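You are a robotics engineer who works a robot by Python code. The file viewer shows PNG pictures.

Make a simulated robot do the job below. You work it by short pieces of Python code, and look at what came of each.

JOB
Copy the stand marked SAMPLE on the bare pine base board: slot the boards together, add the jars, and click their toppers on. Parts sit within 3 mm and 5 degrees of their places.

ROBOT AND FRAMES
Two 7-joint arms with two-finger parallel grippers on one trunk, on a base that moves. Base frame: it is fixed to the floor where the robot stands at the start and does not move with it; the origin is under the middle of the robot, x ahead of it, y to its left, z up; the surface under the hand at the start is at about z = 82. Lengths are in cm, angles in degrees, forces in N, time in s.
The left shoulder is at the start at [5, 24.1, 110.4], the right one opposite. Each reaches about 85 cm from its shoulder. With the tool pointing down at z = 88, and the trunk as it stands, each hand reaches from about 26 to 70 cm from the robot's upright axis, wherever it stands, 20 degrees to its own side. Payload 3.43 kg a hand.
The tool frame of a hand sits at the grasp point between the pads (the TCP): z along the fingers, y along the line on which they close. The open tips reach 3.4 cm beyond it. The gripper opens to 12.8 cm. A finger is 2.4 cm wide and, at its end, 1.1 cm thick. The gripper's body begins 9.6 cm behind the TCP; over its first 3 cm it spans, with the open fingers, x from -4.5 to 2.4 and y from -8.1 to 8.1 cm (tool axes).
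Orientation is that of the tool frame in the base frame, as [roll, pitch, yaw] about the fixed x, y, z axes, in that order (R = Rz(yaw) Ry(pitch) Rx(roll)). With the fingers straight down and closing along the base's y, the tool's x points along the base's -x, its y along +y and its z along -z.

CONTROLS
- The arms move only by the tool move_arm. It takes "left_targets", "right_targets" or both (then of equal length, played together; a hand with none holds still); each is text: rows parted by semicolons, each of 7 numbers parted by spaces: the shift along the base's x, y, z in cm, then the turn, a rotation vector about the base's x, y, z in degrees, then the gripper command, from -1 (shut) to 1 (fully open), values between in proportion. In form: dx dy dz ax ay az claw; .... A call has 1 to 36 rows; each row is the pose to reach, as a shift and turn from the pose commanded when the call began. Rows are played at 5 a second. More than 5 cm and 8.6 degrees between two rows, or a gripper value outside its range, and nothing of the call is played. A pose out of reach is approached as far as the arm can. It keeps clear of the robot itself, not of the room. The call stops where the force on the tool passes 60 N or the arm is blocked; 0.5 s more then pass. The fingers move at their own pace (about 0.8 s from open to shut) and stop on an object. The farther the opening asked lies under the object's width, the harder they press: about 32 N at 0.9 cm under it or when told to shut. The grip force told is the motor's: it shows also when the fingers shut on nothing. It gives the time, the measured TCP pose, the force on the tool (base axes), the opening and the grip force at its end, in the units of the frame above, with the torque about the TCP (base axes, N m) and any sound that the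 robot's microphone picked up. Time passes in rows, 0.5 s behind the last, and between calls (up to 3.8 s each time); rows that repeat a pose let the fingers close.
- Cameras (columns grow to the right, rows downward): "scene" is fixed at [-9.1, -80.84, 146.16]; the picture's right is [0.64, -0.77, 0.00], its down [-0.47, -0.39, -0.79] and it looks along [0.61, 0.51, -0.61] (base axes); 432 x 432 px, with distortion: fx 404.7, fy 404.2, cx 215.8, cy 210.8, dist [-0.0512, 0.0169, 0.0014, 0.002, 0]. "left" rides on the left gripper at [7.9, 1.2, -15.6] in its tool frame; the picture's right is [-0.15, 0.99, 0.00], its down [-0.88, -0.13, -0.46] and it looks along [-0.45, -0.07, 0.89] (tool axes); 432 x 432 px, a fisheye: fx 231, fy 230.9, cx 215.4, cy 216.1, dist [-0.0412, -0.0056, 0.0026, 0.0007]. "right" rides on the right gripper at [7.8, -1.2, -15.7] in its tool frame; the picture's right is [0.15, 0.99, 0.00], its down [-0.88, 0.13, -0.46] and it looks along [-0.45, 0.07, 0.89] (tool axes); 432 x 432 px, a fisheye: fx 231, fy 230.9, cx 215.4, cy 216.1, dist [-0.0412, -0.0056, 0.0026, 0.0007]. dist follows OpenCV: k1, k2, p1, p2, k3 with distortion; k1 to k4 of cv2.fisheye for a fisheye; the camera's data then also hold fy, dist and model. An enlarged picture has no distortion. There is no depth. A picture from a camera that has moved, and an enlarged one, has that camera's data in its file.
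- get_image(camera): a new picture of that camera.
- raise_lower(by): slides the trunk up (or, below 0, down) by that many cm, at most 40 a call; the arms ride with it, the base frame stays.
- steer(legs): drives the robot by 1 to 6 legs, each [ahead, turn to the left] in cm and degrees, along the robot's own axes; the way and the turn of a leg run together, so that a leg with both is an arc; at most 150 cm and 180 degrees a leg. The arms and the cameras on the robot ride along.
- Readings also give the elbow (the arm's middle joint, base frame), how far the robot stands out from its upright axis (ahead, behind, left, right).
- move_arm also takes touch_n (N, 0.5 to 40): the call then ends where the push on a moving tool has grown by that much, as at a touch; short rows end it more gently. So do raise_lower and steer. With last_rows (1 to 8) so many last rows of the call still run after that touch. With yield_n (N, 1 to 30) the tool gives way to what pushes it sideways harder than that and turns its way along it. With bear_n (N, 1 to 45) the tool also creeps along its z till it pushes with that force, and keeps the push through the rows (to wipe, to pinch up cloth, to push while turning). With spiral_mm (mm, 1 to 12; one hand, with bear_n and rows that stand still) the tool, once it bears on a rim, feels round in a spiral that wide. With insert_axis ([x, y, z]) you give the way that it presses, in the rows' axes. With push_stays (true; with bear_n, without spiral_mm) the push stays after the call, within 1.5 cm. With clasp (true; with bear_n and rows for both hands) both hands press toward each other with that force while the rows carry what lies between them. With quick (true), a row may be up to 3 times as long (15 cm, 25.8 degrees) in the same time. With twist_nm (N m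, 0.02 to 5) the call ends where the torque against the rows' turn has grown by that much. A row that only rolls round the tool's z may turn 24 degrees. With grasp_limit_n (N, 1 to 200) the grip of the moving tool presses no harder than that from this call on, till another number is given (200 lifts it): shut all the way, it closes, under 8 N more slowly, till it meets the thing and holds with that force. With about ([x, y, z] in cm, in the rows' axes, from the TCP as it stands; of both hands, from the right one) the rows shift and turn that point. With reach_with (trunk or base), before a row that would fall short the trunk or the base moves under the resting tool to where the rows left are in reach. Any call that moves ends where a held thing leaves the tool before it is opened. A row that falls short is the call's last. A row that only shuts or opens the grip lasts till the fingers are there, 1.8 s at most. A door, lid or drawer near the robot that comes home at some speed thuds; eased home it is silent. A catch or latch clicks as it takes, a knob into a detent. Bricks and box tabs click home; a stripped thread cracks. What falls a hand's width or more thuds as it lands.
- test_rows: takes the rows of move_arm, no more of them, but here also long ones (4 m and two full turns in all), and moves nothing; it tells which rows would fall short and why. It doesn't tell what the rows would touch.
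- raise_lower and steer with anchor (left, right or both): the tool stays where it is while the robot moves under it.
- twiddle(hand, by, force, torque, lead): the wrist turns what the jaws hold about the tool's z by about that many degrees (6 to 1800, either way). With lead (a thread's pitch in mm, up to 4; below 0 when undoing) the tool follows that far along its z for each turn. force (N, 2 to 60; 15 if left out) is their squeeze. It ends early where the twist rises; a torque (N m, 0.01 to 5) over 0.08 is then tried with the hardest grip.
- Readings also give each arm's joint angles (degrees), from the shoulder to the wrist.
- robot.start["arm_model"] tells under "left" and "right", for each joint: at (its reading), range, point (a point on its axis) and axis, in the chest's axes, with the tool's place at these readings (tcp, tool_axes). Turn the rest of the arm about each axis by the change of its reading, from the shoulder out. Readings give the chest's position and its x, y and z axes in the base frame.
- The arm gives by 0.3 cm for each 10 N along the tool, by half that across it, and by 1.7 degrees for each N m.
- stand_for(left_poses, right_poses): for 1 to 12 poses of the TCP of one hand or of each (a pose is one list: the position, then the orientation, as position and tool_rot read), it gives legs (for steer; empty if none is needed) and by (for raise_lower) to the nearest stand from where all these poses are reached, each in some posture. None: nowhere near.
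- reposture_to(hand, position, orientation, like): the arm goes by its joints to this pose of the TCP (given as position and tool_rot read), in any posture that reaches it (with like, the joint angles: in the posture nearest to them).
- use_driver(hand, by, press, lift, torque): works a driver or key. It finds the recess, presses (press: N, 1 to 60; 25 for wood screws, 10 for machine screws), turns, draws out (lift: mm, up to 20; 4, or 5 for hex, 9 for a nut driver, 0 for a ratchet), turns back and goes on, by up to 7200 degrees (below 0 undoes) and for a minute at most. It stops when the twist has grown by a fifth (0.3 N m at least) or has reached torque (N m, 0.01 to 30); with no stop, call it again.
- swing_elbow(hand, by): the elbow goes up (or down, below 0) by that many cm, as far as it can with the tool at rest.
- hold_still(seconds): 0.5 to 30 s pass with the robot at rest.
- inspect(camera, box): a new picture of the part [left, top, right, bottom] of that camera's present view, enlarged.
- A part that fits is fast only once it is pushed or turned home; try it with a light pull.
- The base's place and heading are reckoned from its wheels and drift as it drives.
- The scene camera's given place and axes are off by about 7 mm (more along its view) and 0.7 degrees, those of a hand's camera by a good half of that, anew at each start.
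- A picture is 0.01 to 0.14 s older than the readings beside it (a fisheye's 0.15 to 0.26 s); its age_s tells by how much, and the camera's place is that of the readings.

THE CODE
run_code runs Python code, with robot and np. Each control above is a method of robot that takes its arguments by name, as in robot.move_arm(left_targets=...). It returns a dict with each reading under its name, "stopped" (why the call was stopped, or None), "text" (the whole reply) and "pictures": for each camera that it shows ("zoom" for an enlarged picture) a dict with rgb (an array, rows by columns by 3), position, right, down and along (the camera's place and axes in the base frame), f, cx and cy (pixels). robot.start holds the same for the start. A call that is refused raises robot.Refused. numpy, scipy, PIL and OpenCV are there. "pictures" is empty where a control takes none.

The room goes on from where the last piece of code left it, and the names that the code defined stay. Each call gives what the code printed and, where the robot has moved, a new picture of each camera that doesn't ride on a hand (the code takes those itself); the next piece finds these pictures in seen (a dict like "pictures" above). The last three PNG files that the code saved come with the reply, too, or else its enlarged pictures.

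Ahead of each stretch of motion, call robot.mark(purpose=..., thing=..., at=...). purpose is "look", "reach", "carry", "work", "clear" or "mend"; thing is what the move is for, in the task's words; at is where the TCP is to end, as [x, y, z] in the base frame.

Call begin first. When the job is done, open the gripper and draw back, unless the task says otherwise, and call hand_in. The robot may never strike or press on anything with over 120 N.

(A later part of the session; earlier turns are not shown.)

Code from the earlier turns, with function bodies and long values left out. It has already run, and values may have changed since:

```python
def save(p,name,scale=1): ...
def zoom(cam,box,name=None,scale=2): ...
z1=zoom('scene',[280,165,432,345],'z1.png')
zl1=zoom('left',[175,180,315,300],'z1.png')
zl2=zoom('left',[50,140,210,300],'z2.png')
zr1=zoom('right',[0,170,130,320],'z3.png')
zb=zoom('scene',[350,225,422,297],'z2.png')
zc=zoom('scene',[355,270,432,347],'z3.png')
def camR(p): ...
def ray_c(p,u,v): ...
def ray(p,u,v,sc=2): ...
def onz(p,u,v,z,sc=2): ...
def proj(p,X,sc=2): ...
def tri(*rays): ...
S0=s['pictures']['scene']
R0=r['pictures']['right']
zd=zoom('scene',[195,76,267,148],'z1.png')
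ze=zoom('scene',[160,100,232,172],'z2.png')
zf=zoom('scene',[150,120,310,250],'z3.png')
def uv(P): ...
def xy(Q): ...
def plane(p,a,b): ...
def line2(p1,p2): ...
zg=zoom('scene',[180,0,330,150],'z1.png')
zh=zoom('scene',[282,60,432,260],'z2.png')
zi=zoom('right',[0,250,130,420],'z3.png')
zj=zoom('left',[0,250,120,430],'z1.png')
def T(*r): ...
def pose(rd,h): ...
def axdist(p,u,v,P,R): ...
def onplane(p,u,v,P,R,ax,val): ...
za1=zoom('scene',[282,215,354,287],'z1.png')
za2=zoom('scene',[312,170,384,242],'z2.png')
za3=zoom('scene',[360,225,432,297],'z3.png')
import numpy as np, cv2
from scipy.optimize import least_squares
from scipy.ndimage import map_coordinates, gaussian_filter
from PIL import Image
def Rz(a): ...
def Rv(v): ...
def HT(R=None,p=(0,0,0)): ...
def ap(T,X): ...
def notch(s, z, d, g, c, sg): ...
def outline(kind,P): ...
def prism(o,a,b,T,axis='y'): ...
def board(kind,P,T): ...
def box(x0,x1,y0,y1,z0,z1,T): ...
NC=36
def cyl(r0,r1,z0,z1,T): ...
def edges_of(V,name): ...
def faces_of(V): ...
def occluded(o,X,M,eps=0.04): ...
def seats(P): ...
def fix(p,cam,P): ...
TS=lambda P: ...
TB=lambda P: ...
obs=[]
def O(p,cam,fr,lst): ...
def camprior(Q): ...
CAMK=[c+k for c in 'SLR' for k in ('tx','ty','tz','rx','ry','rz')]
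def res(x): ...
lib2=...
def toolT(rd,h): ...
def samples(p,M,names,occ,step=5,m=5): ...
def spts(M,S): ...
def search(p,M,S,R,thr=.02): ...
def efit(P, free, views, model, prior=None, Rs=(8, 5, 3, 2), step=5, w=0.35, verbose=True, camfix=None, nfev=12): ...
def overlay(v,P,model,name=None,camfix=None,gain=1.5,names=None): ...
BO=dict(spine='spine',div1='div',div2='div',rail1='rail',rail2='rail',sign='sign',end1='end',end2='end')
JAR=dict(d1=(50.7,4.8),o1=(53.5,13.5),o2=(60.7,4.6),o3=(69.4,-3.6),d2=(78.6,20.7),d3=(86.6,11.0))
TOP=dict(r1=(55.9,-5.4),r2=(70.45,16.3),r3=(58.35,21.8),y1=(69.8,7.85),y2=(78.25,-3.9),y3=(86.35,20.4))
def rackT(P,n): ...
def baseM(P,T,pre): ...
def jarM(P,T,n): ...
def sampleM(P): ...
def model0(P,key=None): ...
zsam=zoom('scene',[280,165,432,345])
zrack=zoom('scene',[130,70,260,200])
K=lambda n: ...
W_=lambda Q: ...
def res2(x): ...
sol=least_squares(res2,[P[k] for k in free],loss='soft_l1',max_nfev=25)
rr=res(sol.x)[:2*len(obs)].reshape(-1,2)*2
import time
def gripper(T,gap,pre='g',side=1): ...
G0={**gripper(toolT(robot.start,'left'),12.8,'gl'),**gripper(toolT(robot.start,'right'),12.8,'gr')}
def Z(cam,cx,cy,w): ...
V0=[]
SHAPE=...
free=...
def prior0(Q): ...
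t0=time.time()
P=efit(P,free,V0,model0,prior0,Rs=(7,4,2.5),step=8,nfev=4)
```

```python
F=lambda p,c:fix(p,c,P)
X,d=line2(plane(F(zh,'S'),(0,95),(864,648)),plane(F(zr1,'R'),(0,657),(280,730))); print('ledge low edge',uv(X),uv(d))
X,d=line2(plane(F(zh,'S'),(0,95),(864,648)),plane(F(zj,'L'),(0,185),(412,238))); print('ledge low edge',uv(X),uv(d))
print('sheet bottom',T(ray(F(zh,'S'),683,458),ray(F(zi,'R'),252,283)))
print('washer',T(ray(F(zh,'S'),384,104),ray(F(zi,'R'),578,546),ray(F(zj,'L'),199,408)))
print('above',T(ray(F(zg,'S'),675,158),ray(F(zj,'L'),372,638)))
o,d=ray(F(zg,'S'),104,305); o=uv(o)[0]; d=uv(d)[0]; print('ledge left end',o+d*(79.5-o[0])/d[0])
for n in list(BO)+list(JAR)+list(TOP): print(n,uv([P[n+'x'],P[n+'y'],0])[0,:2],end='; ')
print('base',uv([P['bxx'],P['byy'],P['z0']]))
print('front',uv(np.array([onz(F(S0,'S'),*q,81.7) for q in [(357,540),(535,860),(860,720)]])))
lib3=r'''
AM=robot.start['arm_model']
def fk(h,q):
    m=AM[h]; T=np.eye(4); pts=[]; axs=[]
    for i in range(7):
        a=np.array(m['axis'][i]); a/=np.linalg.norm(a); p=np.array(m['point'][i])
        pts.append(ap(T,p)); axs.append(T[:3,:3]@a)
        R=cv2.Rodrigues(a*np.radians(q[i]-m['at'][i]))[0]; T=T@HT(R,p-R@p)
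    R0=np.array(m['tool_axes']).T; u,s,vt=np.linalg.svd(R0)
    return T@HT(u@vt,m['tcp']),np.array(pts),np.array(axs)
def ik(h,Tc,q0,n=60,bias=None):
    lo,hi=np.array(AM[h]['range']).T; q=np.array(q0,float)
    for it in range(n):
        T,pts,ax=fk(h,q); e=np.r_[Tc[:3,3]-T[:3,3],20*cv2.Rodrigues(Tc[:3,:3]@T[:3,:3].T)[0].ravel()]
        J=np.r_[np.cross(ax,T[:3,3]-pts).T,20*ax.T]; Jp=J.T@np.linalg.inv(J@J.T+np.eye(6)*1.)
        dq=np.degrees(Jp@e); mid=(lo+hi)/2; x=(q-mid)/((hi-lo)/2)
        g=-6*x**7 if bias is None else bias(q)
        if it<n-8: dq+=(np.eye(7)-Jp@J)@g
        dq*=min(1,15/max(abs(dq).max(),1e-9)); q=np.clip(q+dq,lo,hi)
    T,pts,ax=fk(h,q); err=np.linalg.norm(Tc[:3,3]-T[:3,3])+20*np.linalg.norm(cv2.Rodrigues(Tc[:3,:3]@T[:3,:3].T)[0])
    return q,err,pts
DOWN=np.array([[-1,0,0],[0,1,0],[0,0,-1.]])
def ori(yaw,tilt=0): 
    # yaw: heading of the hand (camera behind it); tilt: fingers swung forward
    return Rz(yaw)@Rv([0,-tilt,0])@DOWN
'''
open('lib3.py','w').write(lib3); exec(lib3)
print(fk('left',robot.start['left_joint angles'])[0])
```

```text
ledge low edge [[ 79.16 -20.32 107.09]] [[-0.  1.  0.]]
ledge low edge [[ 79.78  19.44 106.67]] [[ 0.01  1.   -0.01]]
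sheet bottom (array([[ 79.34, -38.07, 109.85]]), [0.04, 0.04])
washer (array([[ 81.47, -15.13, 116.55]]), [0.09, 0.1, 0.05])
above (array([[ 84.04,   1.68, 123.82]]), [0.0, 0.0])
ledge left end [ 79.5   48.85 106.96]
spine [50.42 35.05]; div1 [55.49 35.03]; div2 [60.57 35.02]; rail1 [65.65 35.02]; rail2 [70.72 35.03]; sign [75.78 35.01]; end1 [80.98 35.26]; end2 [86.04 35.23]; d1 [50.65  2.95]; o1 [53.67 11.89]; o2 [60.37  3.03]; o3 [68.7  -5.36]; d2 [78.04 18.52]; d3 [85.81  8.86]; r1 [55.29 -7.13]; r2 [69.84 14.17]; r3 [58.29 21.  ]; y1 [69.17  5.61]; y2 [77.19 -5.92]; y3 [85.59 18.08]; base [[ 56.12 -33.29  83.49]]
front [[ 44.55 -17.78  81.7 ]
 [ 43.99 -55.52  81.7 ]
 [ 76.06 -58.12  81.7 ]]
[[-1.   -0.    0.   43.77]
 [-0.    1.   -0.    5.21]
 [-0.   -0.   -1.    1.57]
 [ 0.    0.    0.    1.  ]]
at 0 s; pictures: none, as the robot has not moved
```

```python
lib4=r'''
def swivel(pts):
    S,E,W=pts[1],pts[3],pts[5]; a=(W-S)/np.linalg.norm(W-S); e=E-S; e-=a*(e@a)
    up=np.array([0,0,1.]); up=up-a*(up@a); up/=np.linalg.norm(up); lf=np.cross(up,a)
    return np.degrees(np.arctan2(e@lf,e@up))   # 0 elbow up, +90 elbow to the left
def rot_between(ax,a,b):
    a=a-ax*(a@ax); b=b-ax*(b@ax); return np.degrees(np.arctan2(ax@np.cross(a,b),a@b))
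def two_axis(w1,w2,p,q):
    c=w1@w2; al=(c*(w2@p)-w1@q)/(c*c-1); be=(c*(w1@q)-w2@p)/(c*c-1); n=np.cross(w1,w2)
    g2=(p@p-al*al-be*be-2*al*be*c)/(n@n); out=[]
    for s in (1,-1):
        z=al*w1+be*w2+s*np.sqrt(max(g2,0))*n; out.append((rot_between(w1,z,q),rot_between(w2,p,z)))
    return out
def rod(a,d): return cv2.Rodrigues(np.array(a)*np.radians(d))[0]
def three_axis(w,R):
    out=[]
    for a,b in two_axis(w[0],w[1],w[2],R@w[2]):
        Rr=(rod(w[0],a)@rod(w[1],b)).T@R; x=np.cross(w[2],[.3,.5,.8]); out.append((a,b,rot_between(w[2],x,Rr@x)))
    return out
def aik(h,Tc,sw):
    m=AM[h]; ax=np.array(m['axis']); ax=ax/np.linalg.norm(ax,axis=1)[:,None]; pt=np.array(m['point']); at=np.array(m['at']); lo,hi=np.array(m['range']).T
    T0=fk(h,at)[0]; D=Tc@np.linalg.inv(T0); S,E0,W0=pt[1],pt[3],pt[5]; W=ap(D,W0); d=np.linalg.norm(W-S)
    l1=np.linalg.norm(E0-S); l2=np.linalg.norm(W0-E0)
    if d>l1+l2-.05 or d<10: return []
    ang=lambda d:np.degrees(np.arccos((d*d-l1*l1-l2*l2)/(2*l1*l2)))
    d4=ang(d)-ang(np.linalg.norm(W0-S)); R4=rod(ax[3],d4); W1=E0+R4@(W0-E0)
    def fr(a,e): a=a/np.linalg.norm(a); e=e-a*(e@a); e/=np.linalg.norm(e); return np.c_[a,e,np.cross(a,e)]
    a=(W-S)/d; up=np.array([0,0,1.]); up=up-a*(up@a); up/=np.linalg.norm(up); e=up*np.cos(np.radians(sw))+np.cross(up,a)*np.sin(np.radians(sw))
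    Rs=fr(a,e)@fr(W1-S,E0-S).T; out=[]
    for s in three_axis(ax[:3],Rs):
        for w in three_axis(ax[4:],(Rs@R4).T@D[:3,:3]):
            q=(at+np.r_[s,d4,w]+180)%360-180; mg=np.minimum(q-lo,hi-q).min()
            if mg>0: out.append((q,mg,S+Rs@(E0-S)))
    return out
'''
open('lib4.py','w').write(lib4); exec(lib4)
print(swivel(fk('left',AM['left']['at'])[1]), aik('left',fk('left',AM['left']['at'])[0],swivel(fk('left',AM['left']['at'])[1])))
Bu=HT(Rz(2.9),(56.1,-33.3,83.4))
def bp(X,Y,Z): return ap(Bu,[X,Y,Z])
poses=dict(end1=((80.3,35.3,94.5),ori(0,58)),end2=((85.4,35.2,94),ori(0,58)),endR=(bp(0,-10.3,10.5),ori(-87,58)),endL=(bp(0,11.6,10.5),ori(-87,58)),
 rail2=((70.7,35,87.6),ori(90)),sign=((75.8,35,87.6),ori(90)),spine=((50.4,35,87.6),ori(90)),railB=(bp(7.3,0,6.6),ori(93)),railF=(bp(-7.3,0,6.6),ori(93)),
 divR=(bp(0,-3.65,7.2),ori(3)),signP=(bp(0,0,17),ori(93)),d1=((50.6,3,92.4),ori(45)),d3=((84.3,8.9,91),ori(0,45)),d2=((77.4,18.5,92),ori(0,18)),
 jBR=(bp(3.65,-7.3,10.2),ori(20)),jBL=(bp(4.3,7.3,10),ori(165,18)),jFC=(bp(-5,0,9),ori(3,45)),y3=((84,18,85),ori(0,35)),tFR=(bp(-5.5,-7.3,10),ori(-20,35)),tFL=(bp(-5.5,7.3,10),ori(25,35)))
def report(u0,v0,hd,zc,names=None):
    C=np.linalg.inv(HT(Rz(hd),(u0,v0,zc)))
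    for n,(p,R) in poses.items():
        if names and n not in names: continue
        Tc=C@HT(R,p); s='%6s d=%.0f '%(n,np.linalg.norm(ap(Tc,[0,0,-23.6])-[5,24.11,0]))
        for sw in (0,30,60,90,120):
            so=aik('left',Tc,sw); s+='| %d: '%sw+' '.join('(%d,%d,%d m%d)'%(*q[4:],m) for q,m,_ in so)
        print(s)
report(14,-16,-28,112)
```

```text
78.6380131889002 [(array([ 121.43,   15.98,  -87.63,   77.97,  118.14, -106.18,   66.81]), np.float64(8.820301962675387), array([30.86, 30.73, 15.9 ])), (array([ 121.43,   15.98,  -87.63,   77.97,  -61.86,  106.17, -113.19]), np.float64(8.829999999999984), array([30.86, 30.73, 15.9 ]))]
  end1 d=45 | 0: (-75,-39,-137 m7) (104,39,42 m7) (-75,-39,-137 m15) (104,39,42 m15)| 30: (-91,-17,-143 m23) (88,17,36 m23)| 60: (116,-5,-10 m27) (-63,5,169 m2)| 90: (83,-27,2 m26)| 120: (69,-49,-5 m21) (69,-49,-5 m19)
  end2 d=48 | 0: (-77,-35,-130 m16) (102,35,49 m16) (-77,-35,-130 m18) (102,35,49 m18)| 30: (-99,-15,-131 m28) (80,15,48 m28)| 60: (123,-7,-16 m36) (-56,7,163 m8)| 90: (85,-27,0 m35)| 120: (68,-46,-6 m31) (68,-46,-6 m25)
  endR d=37 | 0: | 30: | 60: (22,-13,84 m20) (-157,13,-95 m6)| 90: (55,-31,32 m32) (-124,31,-147 m24)| 120: (55,-52,11 m32) (-124,52,-168 m3)
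  endL d=26 | 0: | 30: (92,28,3 m4)| 60: (5,0,80 m6)| 90: (87,-28,-10 m6) (-92,28,169 m2)| 120: (80,-56,-15 m6) (-99,56,164 m6)
 rail2 d=52 | 0: (0,53,-128 m18) (0,53,-128 m16)| 30: (144,-58,72 m19) (-35,58,-107 m27)| 60: (114,-72,84 m39) (-65,72,-95 m39)| 90: (89,-89,88 m25) (-90,89,-91 m25)| 120: (64,-106,84 m8) (-115,106,-95 m8) (64,-106,84 m8) (-115,106,-95 m8)
  sign d=56 | 0: (0,61,-124 m7) (0,61,-124 m20)| 30: (146,-65,69 m17) (-33,65,-110 m31)| 60: (116,-75,79 m39) (-63,75,-100 m39)| 90: (89,-89,82 m25) (-90,89,-97 m25)| 120: (62,-102,79 m12) (-117,102,-100 m12)
 spine d=38 | 0: (0,32,-147 m4)| 30: (132,-42,70 m6) (-47,42,-109 m6)| 60: (106,-64,85 m7) (-73,64,-94 m7)| 90: (89,-89,89 m7) (-90,89,-90 m7)| 120: (71,-113,84 m1) (-108,113,-95 m1) (71,-113,84 m1) (-108,113,-95 m1)
 railB d=49 | 0: | 30: (143,-57,162 m2) (-36,57,-17 m2)| 60: (-65,72,-3 m28)| 90: (-88,91,0 m23)| 120: (-112,110,-2 m4)
 railF d=41 | 0: | 30: (-41,48,7 m12)| 60: (111,-68,-156 m15) (-68,68,23 m33)| 90: (91,-91,-152 m19) (-88,91,27 m23)| 120: (72,-114,-155 m0) (-107,114,24 m0)
  divR d=48 | 0: | 30: (143,-56,83 m8) (-36,56,-96 m8)| 60: (114,-72,97 m31) (-65,72,-82 m31)| 90: (91,-91,102 m23) (-88,91,-77 m23)| 120: (68,-111,98 m3) (-111,111,-81 m3)
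 signP d=46 | 0: | 30: (148,-65,169 m2) (-32,65,-10 m10)| 60: (-57,80,5 m34)| 90: (100,-100,-166 m5) (-79,100,13 m14)| 120: 
    d1 d=21 | 0: | 30: | 60: | 90: | 120: 
    d3 d=39 | 0: | 30: (35,-21,116 m13) (-144,21,-63 m13)| 60: (49,-39,80 m34) (-130,39,-99 m33)| 90: (47,-58,59 m34) (-132,58,-120 m31)| 120: (38,-75,39 m34) (-141,75,-140 m22)
    d2 d=43 | 0: (13,27,147 m8)| 30: (135,-33,11 m13) (-44,33,-168 m3)| 60: (104,-53,27 m32) (-75,53,-152 m19)| 90: (83,-76,29 m38) (-96,76,-150 m21)| 120: (64,-98,23 m16) (-115,98,-156 m15)
   jBR d=53 | 0: | 30: (147,-66,92 m7) (-32,66,-87 m7)| 60: (118,-78,104 m25) (-61,78,-75 m25)| 90: (93,-94,108 m20) (-86,94,-71 m20)| 120: (67,-111,106 m3) (-112,111,-73 m3)
   jBL d=48 | 0: | 30: | 60: (131,-83,-121 m25) (-48,83,58 m25)| 90: (109,-100,-111 m14) (-70,100,68 m14)| 120: 
   jFC d=38 | 0: | 30: (93,-74,147 m6) (-86,74,-32 m6)| 60: (76,-99,145 m15) (-103,99,-34 m15)| 90: | 120: 
    y3 d=44 | 0: (-80,-11,-116 m0) (99,11,63 m0) (-80,-11,-116 m3) (99,11,63 m3)| 30: (80,-10,61 m22) (-99,10,-118 m22)| 60: (73,-32,48 m43) (-106,32,-131 m40)| 90: (62,-53,36 m28) (-117,53,-143 m28)| 120: (48,-72,22 m42) (-131,72,-157 m14)
   tFR d=40 | 0: | 30: (92,-56,119 m10) (-87,56,-60 m10)| 60: (75,-80,117 m21) (-104,80,-62 m21)| 90: (57,-102,107 m12) (-122,102,-72 m12)| 120: 
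   tFL d=36 | 0: | 30: (110,-72,153 m15) (-69,72,-26 m15)| 60: (94,-97,158 m13) (-85,97,-21 m17)| 90: | 120:
at 0 s; pictures: none, as the robot has not moved
```

```python
poses.update(o1=((53.7,11.9,92.4),ori(45)),r1=((55.3,-7.1,85.8),ori(20)),r3=((58.3,21,85.8),ori(45)),y1=((69.2,5.6,85.8),ori(45)),d1=((50.6,3,92.4),ori(20)))
def score(u0,v0,hd,zc):
    C=np.linalg.inv(HT(Rz(hd),(u0,v0,zc))); out={}
    for n,(p,R) in poses.items():
        Tc=C@HT(R,p); out[n]=max([m for sw in (50,70,90) for q,m,_ in aik('left',Tc,sw)]+[-1])
    return out
t0=time.time(); res_=[]
for hd in (-10,-25,-40):
    for us in (23,26,29):
        for vs in (-3,1,5):
            for zc in (110,118):
                sh=Rz(hd)@[5,24.11,0]; u0,v0=us-sh[0],vs-sh[1]
                o=score(u0,v0,hd,zc); w=sorted(o.items(),key=lambda a:a[1])[:4]
                res_.append((sum(min(v,20) for v in o.values())+3*w[0][1],hd,us,vs,zc,round(u0,1),round(v0,1),[(a,round(b)) for a,b in w]))
for r_ in sorted(res_,reverse=True)[:22]: print(r_)
print(time.time()-t0)
```

```text
(np.float64(496.34715135952104), -25, 23, 5, 110, np.float64(8.3), np.float64(-14.7), [('d1', 12), ('jBR', 16), ('jFC', 17), ('jBL', 18)])
(np.float64(481.3553175953811), -40, 23, 5, 110, np.float64(3.7), np.float64(-10.3), [('spine', 8), ('d1', 12), ('jBL', 18), ('sign', 19)])
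(np.float64(465.1556911992244), -25, 26, 1, 110, np.float64(11.3), np.float64(-18.7), [('d1', 6), ('endL', 13), ('o1', 16), ('r1', 16)])
(np.float64(461.69221699723977), -25, 26, 1, 118, np.float64(11.3), np.float64(-18.7), [('d1', 4), ('jFC', 14), ('o1', 15), ('endL', 17)])
(np.float64(461.0538703612781), -25, 26, 5, 118, np.float64(11.3), np.float64(-14.7), [('d1', 4), ('o1', 12), ('jFC', 15), ('endL', 18)])
(np.float64(459.7168739159897), -25, 26, 5, 110, np.float64(11.3), np.float64(-14.7), [('d1', 6), ('o1', 13), ('endL', 14), ('jFC', 15)])
(np.float64(456.5472701773345), -40, 26, 5, 118, np.float64(6.7), np.float64(-10.3), [('d1', 4), ('spine', 10), ('o1', 12), ('endL', 18)])
(np.float64(453.24717542254746), -40, 26, 1, 118, np.float64(6.7), np.float64(-14.3), [('d1', 4), ('spine', 10), ('o1', 15), ('endL', 17)])
(np.float64(446.0719651260925), -25, 23, 1, 110, np.float64(8.3), np.float64(-18.7), [('sign', -1), ('d1', 12), ('endL', 19), ('jBL', 19)])
(np.float64(444.33441137402383), -25, 23, 1, 118, np.float64(8.3), np.float64(-18.7), [('sign', -1), ('d1', 10), ('jFC', 18), ('o1', 21)])
(np.float64(443.45016609256834), -40, 26, 5, 110, np.float64(6.7), np.float64(-10.3), [('spine', 3), ('d1', 6), ('o1', 13), ('endL', 14)])
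(np.float64(443.2153470110175), -40, 26, 1, 110, np.float64(6.7), np.float64(-14.3), [('spine', 3), ('d1', 6), ('endL', 13), ('o1', 16)])
(np.float64(441.13847608647455), -25, 23, -3, 110, np.float64(8.3), np.float64(-22.7), [('sign', -1), ('d1', 13), ('rail2', 13), ('endL', 19)])
(np.float64(440.0794477400935), -10, 26, 1, 110, np.float64(16.9), np.float64(-21.9), [('d1', 6), ('jFC', 9), ('endL', 13), ('tFR', 14)])
(np.float64(439.1753870318218), -25, 23, 5, 118, np.float64(8.3), np.float64(-14.7), [('sign', -1), ('d1', 10), ('jBR', 17), ('jFC', 17)])
(np.float64(436.8789999374676), -10, 26, 1, 118, np.float64(16.9), np.float64(-21.9), [('d1', 4), ('jFC', 7), ('tFR', 14), ('jBR', 14)])
(np.float64(436.6996221505392), -10, 23, -3, 110, np.float64(13.9), np.float64(-25.9), [('sign', -1), ('d1', 13), ('rail2', 13), ('jFC', 16)])
(np.float64(435.7221026580867), -40, 23, 5, 118, np.float64(3.7), np.float64(-10.3), [('sign', -1), ('d1', 10), ('spine', 14), ('tFL', 18)])
(np.float64(434.7527881768911), -40, 23, 1, 110, np.float64(3.7), np.float64(-14.3), [('sign', -1), ('spine', 9), ('d1', 12), ('endL', 19)])
(np.float64(433.89373183577993), -40, 23, 1, 118, np.float64(3.7), np.float64(-14.3), [('sign', -1), ('d1', 10), ('spine', 15), ('tFL', 16)])
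(np.float64(432.11469033495234), -25, 26, -3, 118, np.float64(11.3), np.float64(-22.7), [('sign', -1), ('d1', 6), ('endL', 17), ('r1', 17)])
(np.float64(428.95379769068364), -40, 23, -3, 110, np.float64(3.7), np.float64(-18.3), [('sign', -1), ('spine', 10), ('d1', 13), ('rail2', 13)])
19.407719373703003
at 0 s; pictures: none, as the robot has not moved
```

```python
def brief(r,h='left'):
    print('t',r['t'],'stopped',r['stopped'],'| pos',r[h+'_position'],'uv',uv(r[h+'_position'])[0],'rot',r[h+'_tool_rot'],'F',r[h+'_ft_force'],'M',r[h+'_moment'],'gap',r[h+'_finger_gap'],'grip',r[h+'_finger_force'])
    print('   q',r[h+'_joint angles'],'elbow',uv(r[h+'_elbow'])[0],'chest',r['chest position'])
    extra=[l for l in r['text'].split('\n') if not l.startswith(('t:','left_','right_','trunk travel','robot x','stands out','chest'))]
    if extra: print('   ',extra)
robot.mark(purpose='reach',thing='first end board',at=[float(a) for a in xy([80.3,35.3,94.5])[0]])
rd=robot.steer(legs=[[0,-82.6],[18,0],[0,31]])
print(rd['text']); print(rd['pictures'].keys())
l=robot.get_image(camera='left'); r=robot.get_image(camera='right')
save(l['pictures']['left'],'l.png',2); save(r['pictures']['right'],'r.png',2)
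print(l.keys())
```

```text
t: 6.8
left_position: [34.13, -49.29, 111.91]
left_tool_rot: [179.9, 0.1, 128.8]
left_ft_force: [0.5, -0.3, 0.5]
left_moment: [0.0, 0.0, -0.01]
left_finger_gap: 12.8
left_finger_force: 0.0
left_joint angles: [121.3, 16.0, -87.6, 78.0, -61.9, 106.2, -113.2]
left_elbow: [45.95, -23.5, 126.16]
right_position: [-2.41, -62.2, 106.71]
right_tool_rot: [179.9, 0.0, 128.6]
right_ft_force: [0.0, 0.0, -0.4]
right_moment: [0.0, 0.01, -0.01]
right_finger_gap: 12.78
right_finger_force: 0.0
right_joint angles: [-6.5, 119.1, 34.7, 120.9, -51.4, 95.5, -136.3]
right_elbow: [-31.95, -56.43, 126.23]
trunk travel left (down, up): [-27.5, 12.6]
robot x, y, heading: [2.8, -18.51, -51.4]
stands out: [48.3, 28.0, 36.9, 58.0]
chest position: [2.54, -18.44, 110.44]
chest axes: [[0.6249, -0.7807, 0.0], [0.7807, 0.6249, -0.0002], [0.0002, 0.0001, 1.0]]
dict_keys([])
dict_keys(['stopped', 'text', 'taken', 'pictures'])
at 7 s; pictures: scene, l.png, r.png
```

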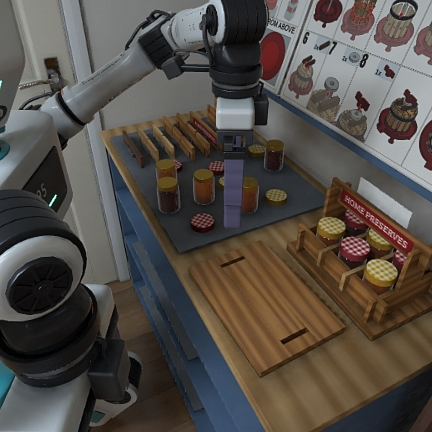

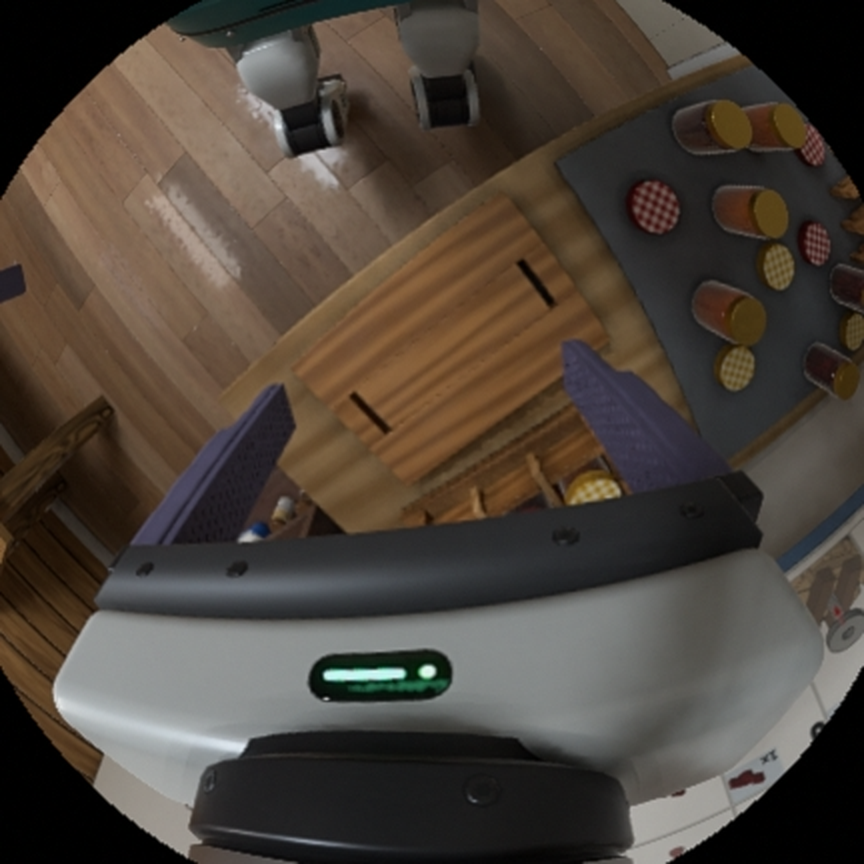

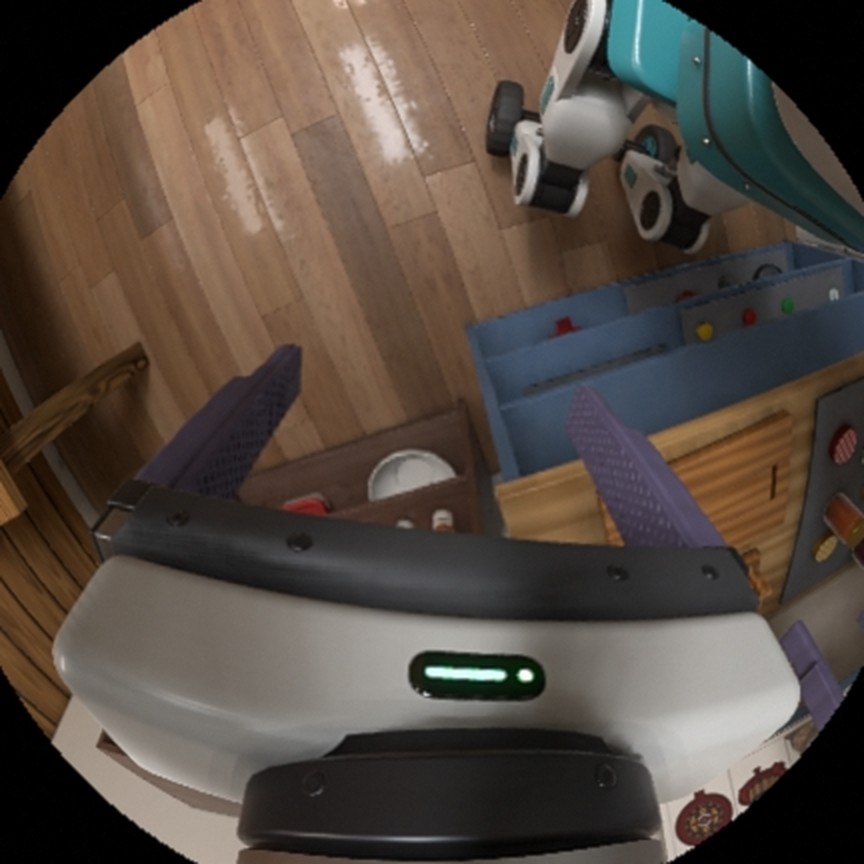

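```python
rd1=rd
def grips(rd): return {**gripper(toolT(rd,'left'),rd['left_finger_gap'],'gl'),**gripper(toolT(rd,'right'),rd['right_finger_gap'],'gr')}
G1=grips(rd1)
# world = frame of the present odometry; pictures from before the drive and the scene camera get a drift transform
P.update(Dx=0.,Dy=0.,Da=0.)
def drift(Q): c=np.array([50,-20,0.]); R=Rz(Q['Da']); return HT(R,c-R@c+[Q['Dx'],Q['Dy'],0])
def movecam(q,D):
    q=dict(q); q['position']=ap(D,q['position'])
    for k in('right','down','along'): q[k]=D[:3,:3]@q[k]
    return q
def camfix(v,Q):
    q=fix(v['p'],v['cam'],Q)
    if v['cam']=='S' or v.get('old'): q=movecam(q,drift(Q))
    st=v.get('st')
    if st and st+'tx' in Q: q=fix(q,st,Q)
    return q
for v in V0: v['old']=True
V1=[]
for c_,k in [((268,140),'S'),((185,205),'S'),((280,180),'S'),((215,215),'S'),((275,240),'S'),((345,85),'M'),((385,70),'M'),((375,115),'M'),((375,165),'M'),((405,150),'M')]:
    V1.append(dict(p=Z('left',*c_,72),cam='L',occ=G1,key=k))
V1.append(dict(p=Z('right',375,240,80),cam='R',occ=G1,key='S'))
for c_ in [(150,145),(185,135),(180,185)]: V1.append(dict(p=Z('scene',*c_,72),cam='S',occ=G1,key='M'))
overlay(V1[0],P,model0,'z1.png',camfix);overlay(V1[7],P,model0,'z2.png',camfix);overlay(V1[11],P,model0,'z3.png',camfix);
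```

```text
at 7 s; pictures: z1.png, z2.png, z3.png
```

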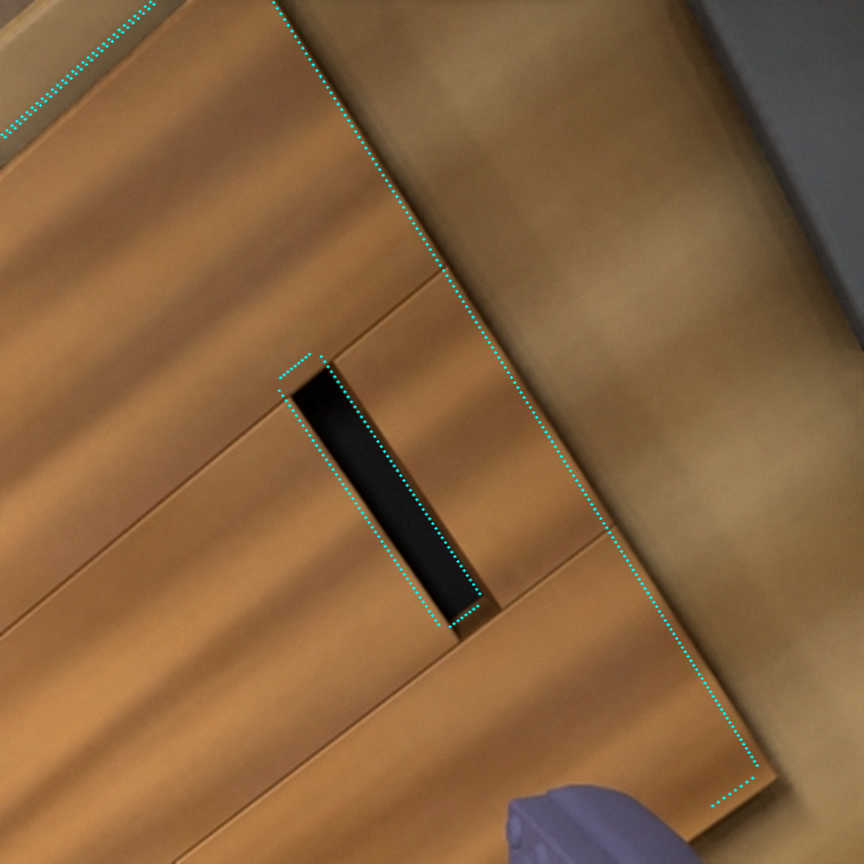

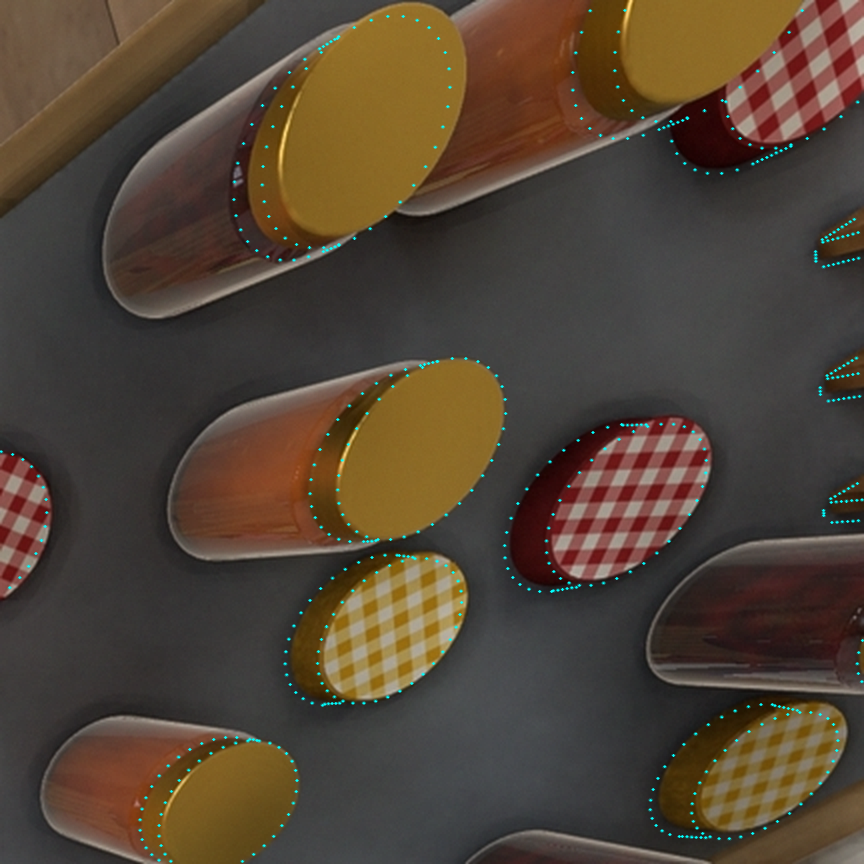

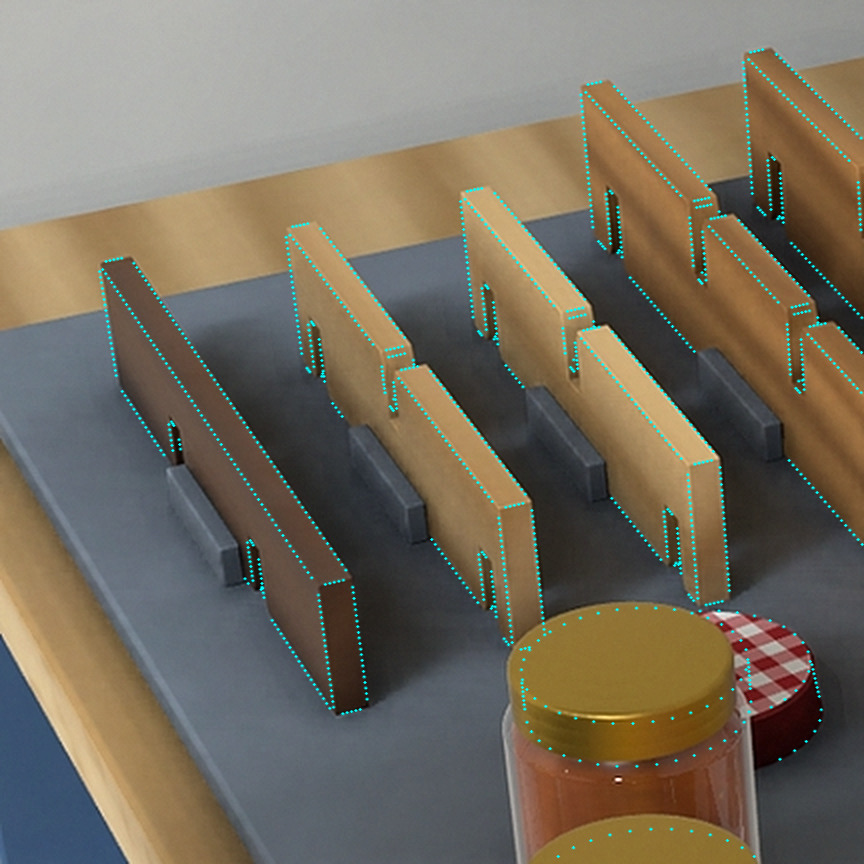

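```python
_edges_of=edges_of
def edges_of(V,name):
    if name.startswith('c_jar'): return np.zeros((0,2),int)
    return _edges_of(V,name)
def jarM(P,T,n): return {'c_lid'+n:cyl(P['rL'],P['rL'],P['hJ']-P['hL'],P['hJ'],T),'c_jar'+n:cyl(P['rJ'],P['rJ'],.4,P['hJ']-P['hL']-.7,T)}
# sample few points on jar sides: handled by the silhouette edges
def shift_world(P,D):
    P=dict(P); a=np.degrees(np.arctan2(D[1,0],D[0,0]))
    for kx,ky,ka in [('sx','sy','sa'),('bxx','byy','ba')]+[(n+'x',n+'y',n+'a') for n in BO]+[(n+'x',n+'y',None) for n in list(JAR)+list(TOP)]:
        P[kx],P[ky]=ap(D,[P[kx],P[ky],0])[:2]
        if ka: P[ka]+=a
    return P
P.update(Dx=0.,Dy=0.,Da=0.)
Q=efit(P,['Dx','Dy','Da'],V1[:10],lambda Q,k:model0(shift_world(Q,drift(Q)),k),None,Rs=(16,10,6,4),step=10,camfix=camfix,nfev=4)
P=shift_world(Q,drift(Q))
o_=onz(camfix(V1[11],P),620,660,P['zm']+P['hJ']); print(o_,P['o1x'],P['o1y']); P['o1x'],P['o1y']=o_[:2]
P['dDt']=1.9
for st in ('st0','st1'):
    for k in ('tx','ty','tz','rx','ry','rz'): P[st+k]=0.
for v in V0:
    if v['cam']=='L': v['st']='st0'
for v in V1:
    if v['cam']=='L': v['st']='st1'
def stprior(Q,sts): return [Q[s+k]/(.04 if k[0]=='t' else .06) for s in sts for k in ('tx','ty','tz','rx','ry','rz')]
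STK=lambda sts:[s+k for s in sts for k in ('tx','ty','tz','rx','ry','rz')]
free='sx sy sa bxx byy ba z0 zm Dx Dy Da rJ'.split()+SHAPE+CAMK+[n+k for n in BO for k in 'xya']+[n+k for n in list(JAR)+list(TOP) for k in 'xy']+STK(['st0','st1'])
t0=time.time(); P=efit(P,free,V0+V1,model0,lambda Q:prior0(Q)+stprior(Q,['st0','st1']),Rs=(9,5,3,2.5),step=9,nfev=4,camfix=camfix); print(time.time()-t0)
overlay(V1[0],P,model0,'z1.png',camfix);overlay(V1[7],P,model0,'z2.png',camfix);overlay(V1[11],P,model0,'z3.png',camfix);
```

```text
views: [(101, 1.66), (109, 0.96), (92, 0.72), (167, 0.53), (231, 0.45), (265, 0.74), (571, 0.6), (431, 1.0), (273, 0.58), (570, 0.74)]
Dx=0.104(0.01) Dy=0.031(0.01) Da=0.715(0.01)
[ 53.84 -10.14  90.25] 53.92295041799913 -10.514645188952912
views: [(533, 0.23), (390, 0.28), (478, 0.25), (390, 0.24), (457, 0.21), (149, 0.15), (182, 0.3), (176, 0.11), (149, 0.1), (461, 0.26), (467, 0.19), (244, 0.16), (232, 0.18), (369, 0.26), (350, 0.29), (199, 0.3), (157, 0.25), (221, 0.21), (362, 0.29), (665, 0.29), (160, 0.24), (121, 0.23), (284, 0.33), (86, 0.35), (114, 0.21), (121, 0.24), (102, 0.18), (184, 0.21), (272, 0.27), (298, 0.14), (617, 0.21), (469, 0.15), (285, 0.12), (598, 0.19), (102, 0.58), (493, 0.2), (615, 0.24), (409, 0.27)]
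sx=58.157(0.28) sy=-64.710(0.22) sa=-23.003(0.16) bxx=38.572(0.22) byy=-52.810(0.19) ba=-20.035(0.16) z0=83.424(0.23) zm=82.674(0.23) Dx=0.091(0.19) Dy=0.287(0.21) Da=0.679(0.09) rJ=2.791(0.01) t=0.878(0.01) g=0.975(0.02) c=0.141(0.02) c2=0.171(0.04) gB=0.945(0.01) bx=9.443(0.04) by=13.914(0.06) hb=1.735(0.02) yE=10.881(0.05) wE=8.909(0.04) hE=5.960(0.03) wU=2.897(0.02) hU=14.908(0.07) xR=7.242(0.03) lR=12.908(0.06) hR=4.725(0.03) zR=1.250(0.02) yD=3.626(0.02) lD=8.927(0.04) hD=4.125(0.03) zD=1.872(0.03) lG=12.906(0.06) hG=4.439(0.02) zG=11.497(0.05) xs=2.969(0.02) dE=2.450(0.06) wT=2.963(0.17) hT=1.377(0.12) dU=1.950(0.11) dGb=1.482(0.12) dRb=2.265(0.07) dRt=2.124(0.11) dDb=1.977(0.07) dDt=2.025(0.08) dSb=1.750(0.11) lS=9.959(0.07) hS=3.721(0.05) zS=2.279(0.05) hJ=7.858(0.04) rL=2.535(0.01) hL=1.089(0.02) rT0=2.960(0.02) rT1=2.762(0.01) hTo=1.413(0.02) zTo=6.889(0.03) jX=3.628(0.02) jY=7.254(0.03) Stx=0.658(0.26) Sty=0.316(0.20) Stz=0.619(0.33) Srx=0.127(0.03) Sry=-0.474(0.11) Srz=0.012(0.09) Ltx=0.256(0.19) Lty=-0.042(0.18) Ltz=0.060(0.16) Lrx=0.101(0.07) Lry=-0.057(0.08) Lrz=0.270(0.13) Rtx=-0.146(0.18) Rty=-0.139(0.17) Rtz=-0.202(0.16) Rrx=-0.054(0.11) Rry=-0.283(0.08) Rrz=-0.069(0.13) spinex=59.958(0.32) spiney=12.379(0.33) spinea=67.016(0.18) div1x=64.617(0.33) div1y=10.387(0.33) div1a=67.042(0.18) div2x=69.285(0.35) div2y=8.403(0.33) div2a=67.044(0.18) rail1x=73.965(0.36) rail1y=6.433(0.33) rail1a=66.994(0.17) rail2x=78.632(0.37) rail2y=4.464(0.33) rail2a=66.983(0.17) signx=83.284(0.39) signy=2.472(0.33) signa=67.001(0.18) end1x=88.128(0.44) end1y=0.642(0.37) end1a=67.055(0.19) end2x=92.779(0.47) end2y=-1.358(0.37) end2a=67.026(0.25) d1x=47.571(0.25) d1y=-17.094(0.24) o1x=53.484(0.28) o1y=-10.224(0.26) o2x=56.266(0.28) o2y=-21.340(0.24) o3x=60.627(0.29) o3y=-32.269(0.22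) d2x=78.402(0.36) d2y=-14.041(0.28) d3x=81.780(0.36) d3y=-25.879(0.27) r1x=47.991(0.25) r1y=-28.377(0.21) r2x=69.685(0.33) r2y=-14.424(0.27) r3x=61.715(0.31) r3y=-3.642(0.29) y1x=65.725(0.31) y1y=-22.041(0.25) y2x=68.614(0.31) y2y=-35.812(0.23) y3x=85.696(0.38) y3y=-16.962(0.29) st0tx=0.017(0.04) st0ty=0.039(0.04) st0tz=0.009(0.04) st0rx=-0.075(0.05) st0ry=-0.031(0.05) st0rz=0.006(0.06) st1tx=-0.011(0.04) st1ty=-0.040(0.04) st1tz=-0.007(0.04) st1rx=0.081(0.05) st1ry=0.028(0.05) st1rz=0.009(0.06)
72.04810762405396
at 7 s; pictures: z1.png, z2.png, z3.png
```

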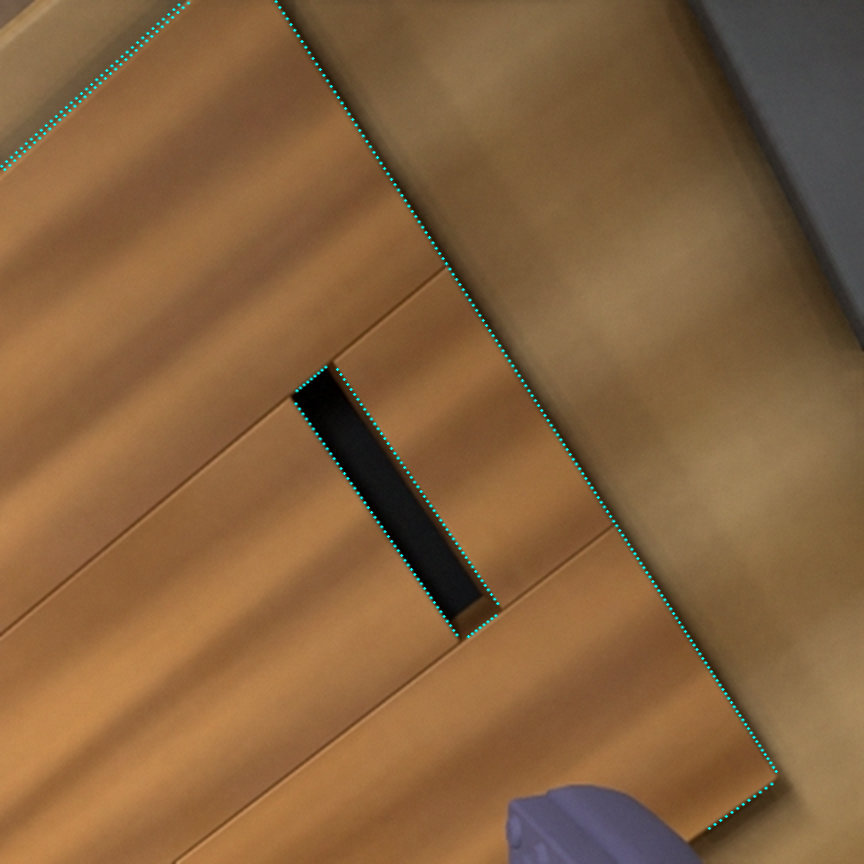

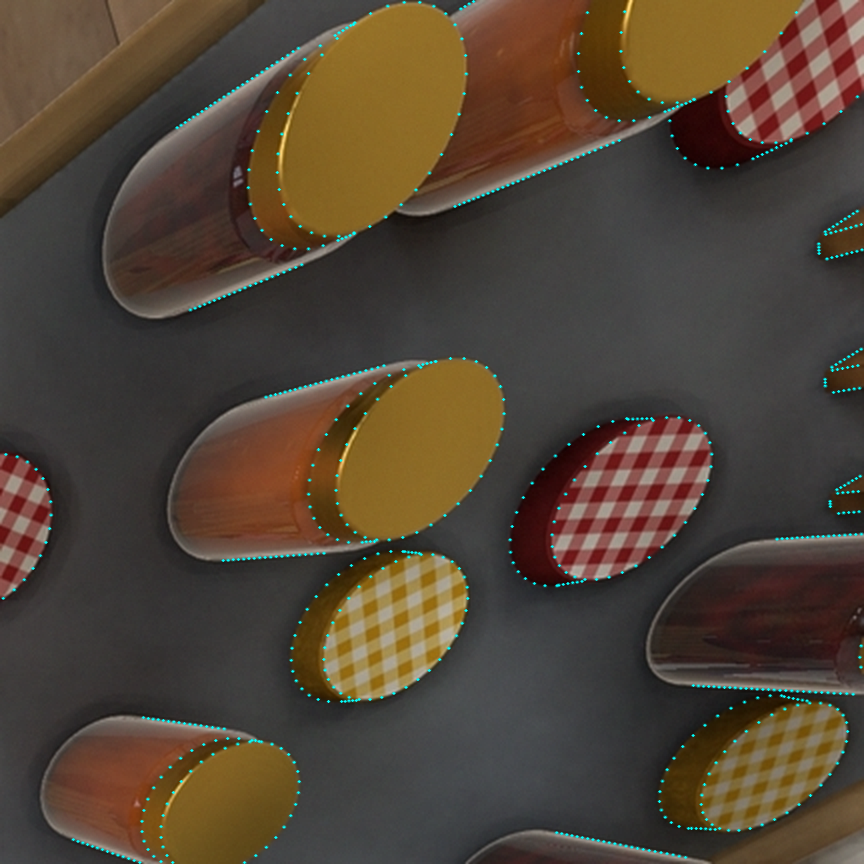

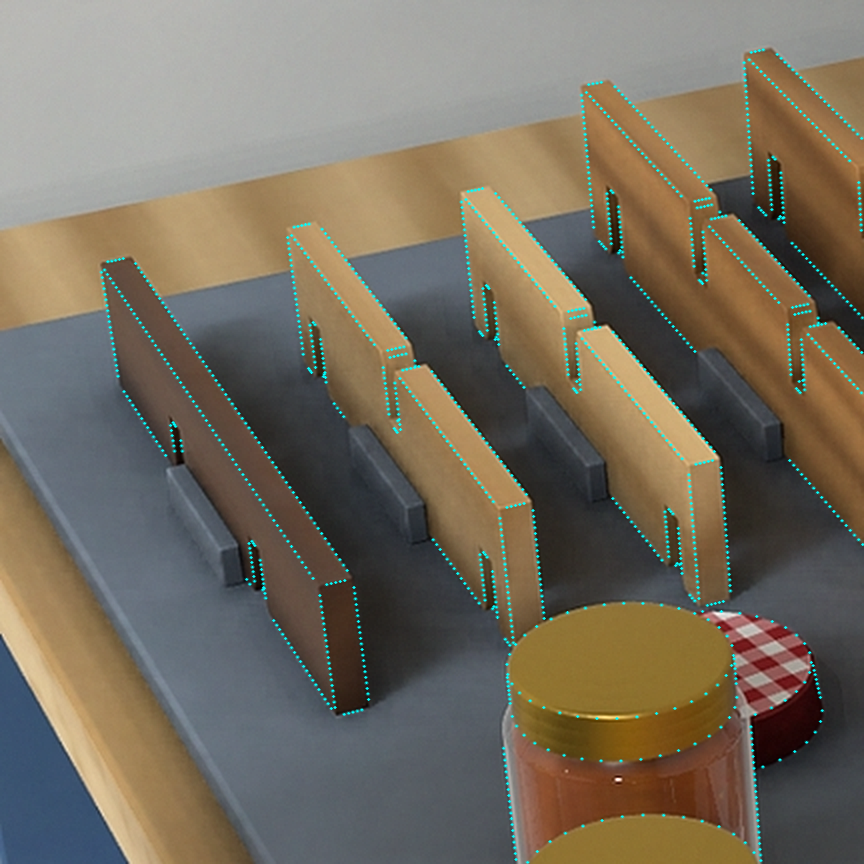

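```python
TH=np.radians(-23.0)
zw=zoom('scene',[160,0,300,140],'z1.png')
zw2=zoom('scene',[190,110,310,230],'z2.png')
c_=camfix(V1[11],P)
Td=HT(Rz(P['div1a']),(P['div1x'],P['div1y'],P['zm']))
print('holder',onplane(c_,412,545,Td[:3,3],Td[:3,:3],2,0),onplane(c_,427,539,Td[:3,3],Td[:3,:3],2,0))
a=onplane(c_,412,545,Td[:3,3],Td[:3,:3],2,0); print(onplane(c_,411,511,Td[:3,3],Td[:3,:3],1,a[1]),onplane(c_,349,429,Td[:3,3],Td[:3,:3],1,a[1]))
for n in list(BO)+list(JAR)+list(TOP): print(n,uv([P[n+'x'],P[n+'y'],0])[0,:2],end='; ')
print('base',uv([P['bxx'],P['byy'],P['z0']]),'shoulder',uv(np.array(rd1['chest position'])+np.array(rd1['chest axes']).T@[5,24.11,0]))
```

```text
holder [-2.48  1.03  0.  ] [-2.35  0.57  0.  ]
[-2.79  1.03  1.18] [2.55 1.03 1.05]
spine [50.35 34.82]; div1 [55.42 34.81]; div2 [60.49 34.81]; rail1 [65.57 34.82]; rail2 [70.64 34.83]; sign [75.7  34.82]; end1 [80.87 35.02]; end2 [85.93 35.  ]; d1 [50.47  2.85]; o1 [53.23 11.49]; o2 [60.13  2.34]; o3 [68.42 -6.01]; d2 [77.66 17.71]; d3 [85.39  8.13]; r1 [55.26 -7.37]; r2 [69.78 13.95]; r3 [58.23 20.76]; y1 [69.11  5.39]; y2 [77.15 -6.16]; y3 [85.51 17.87]; base [[ 56.14 -33.54  83.42]] shoulder [[ 25.38   2.87 110.44]]
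at 7 s; pictures: z1.png, z2.png
```

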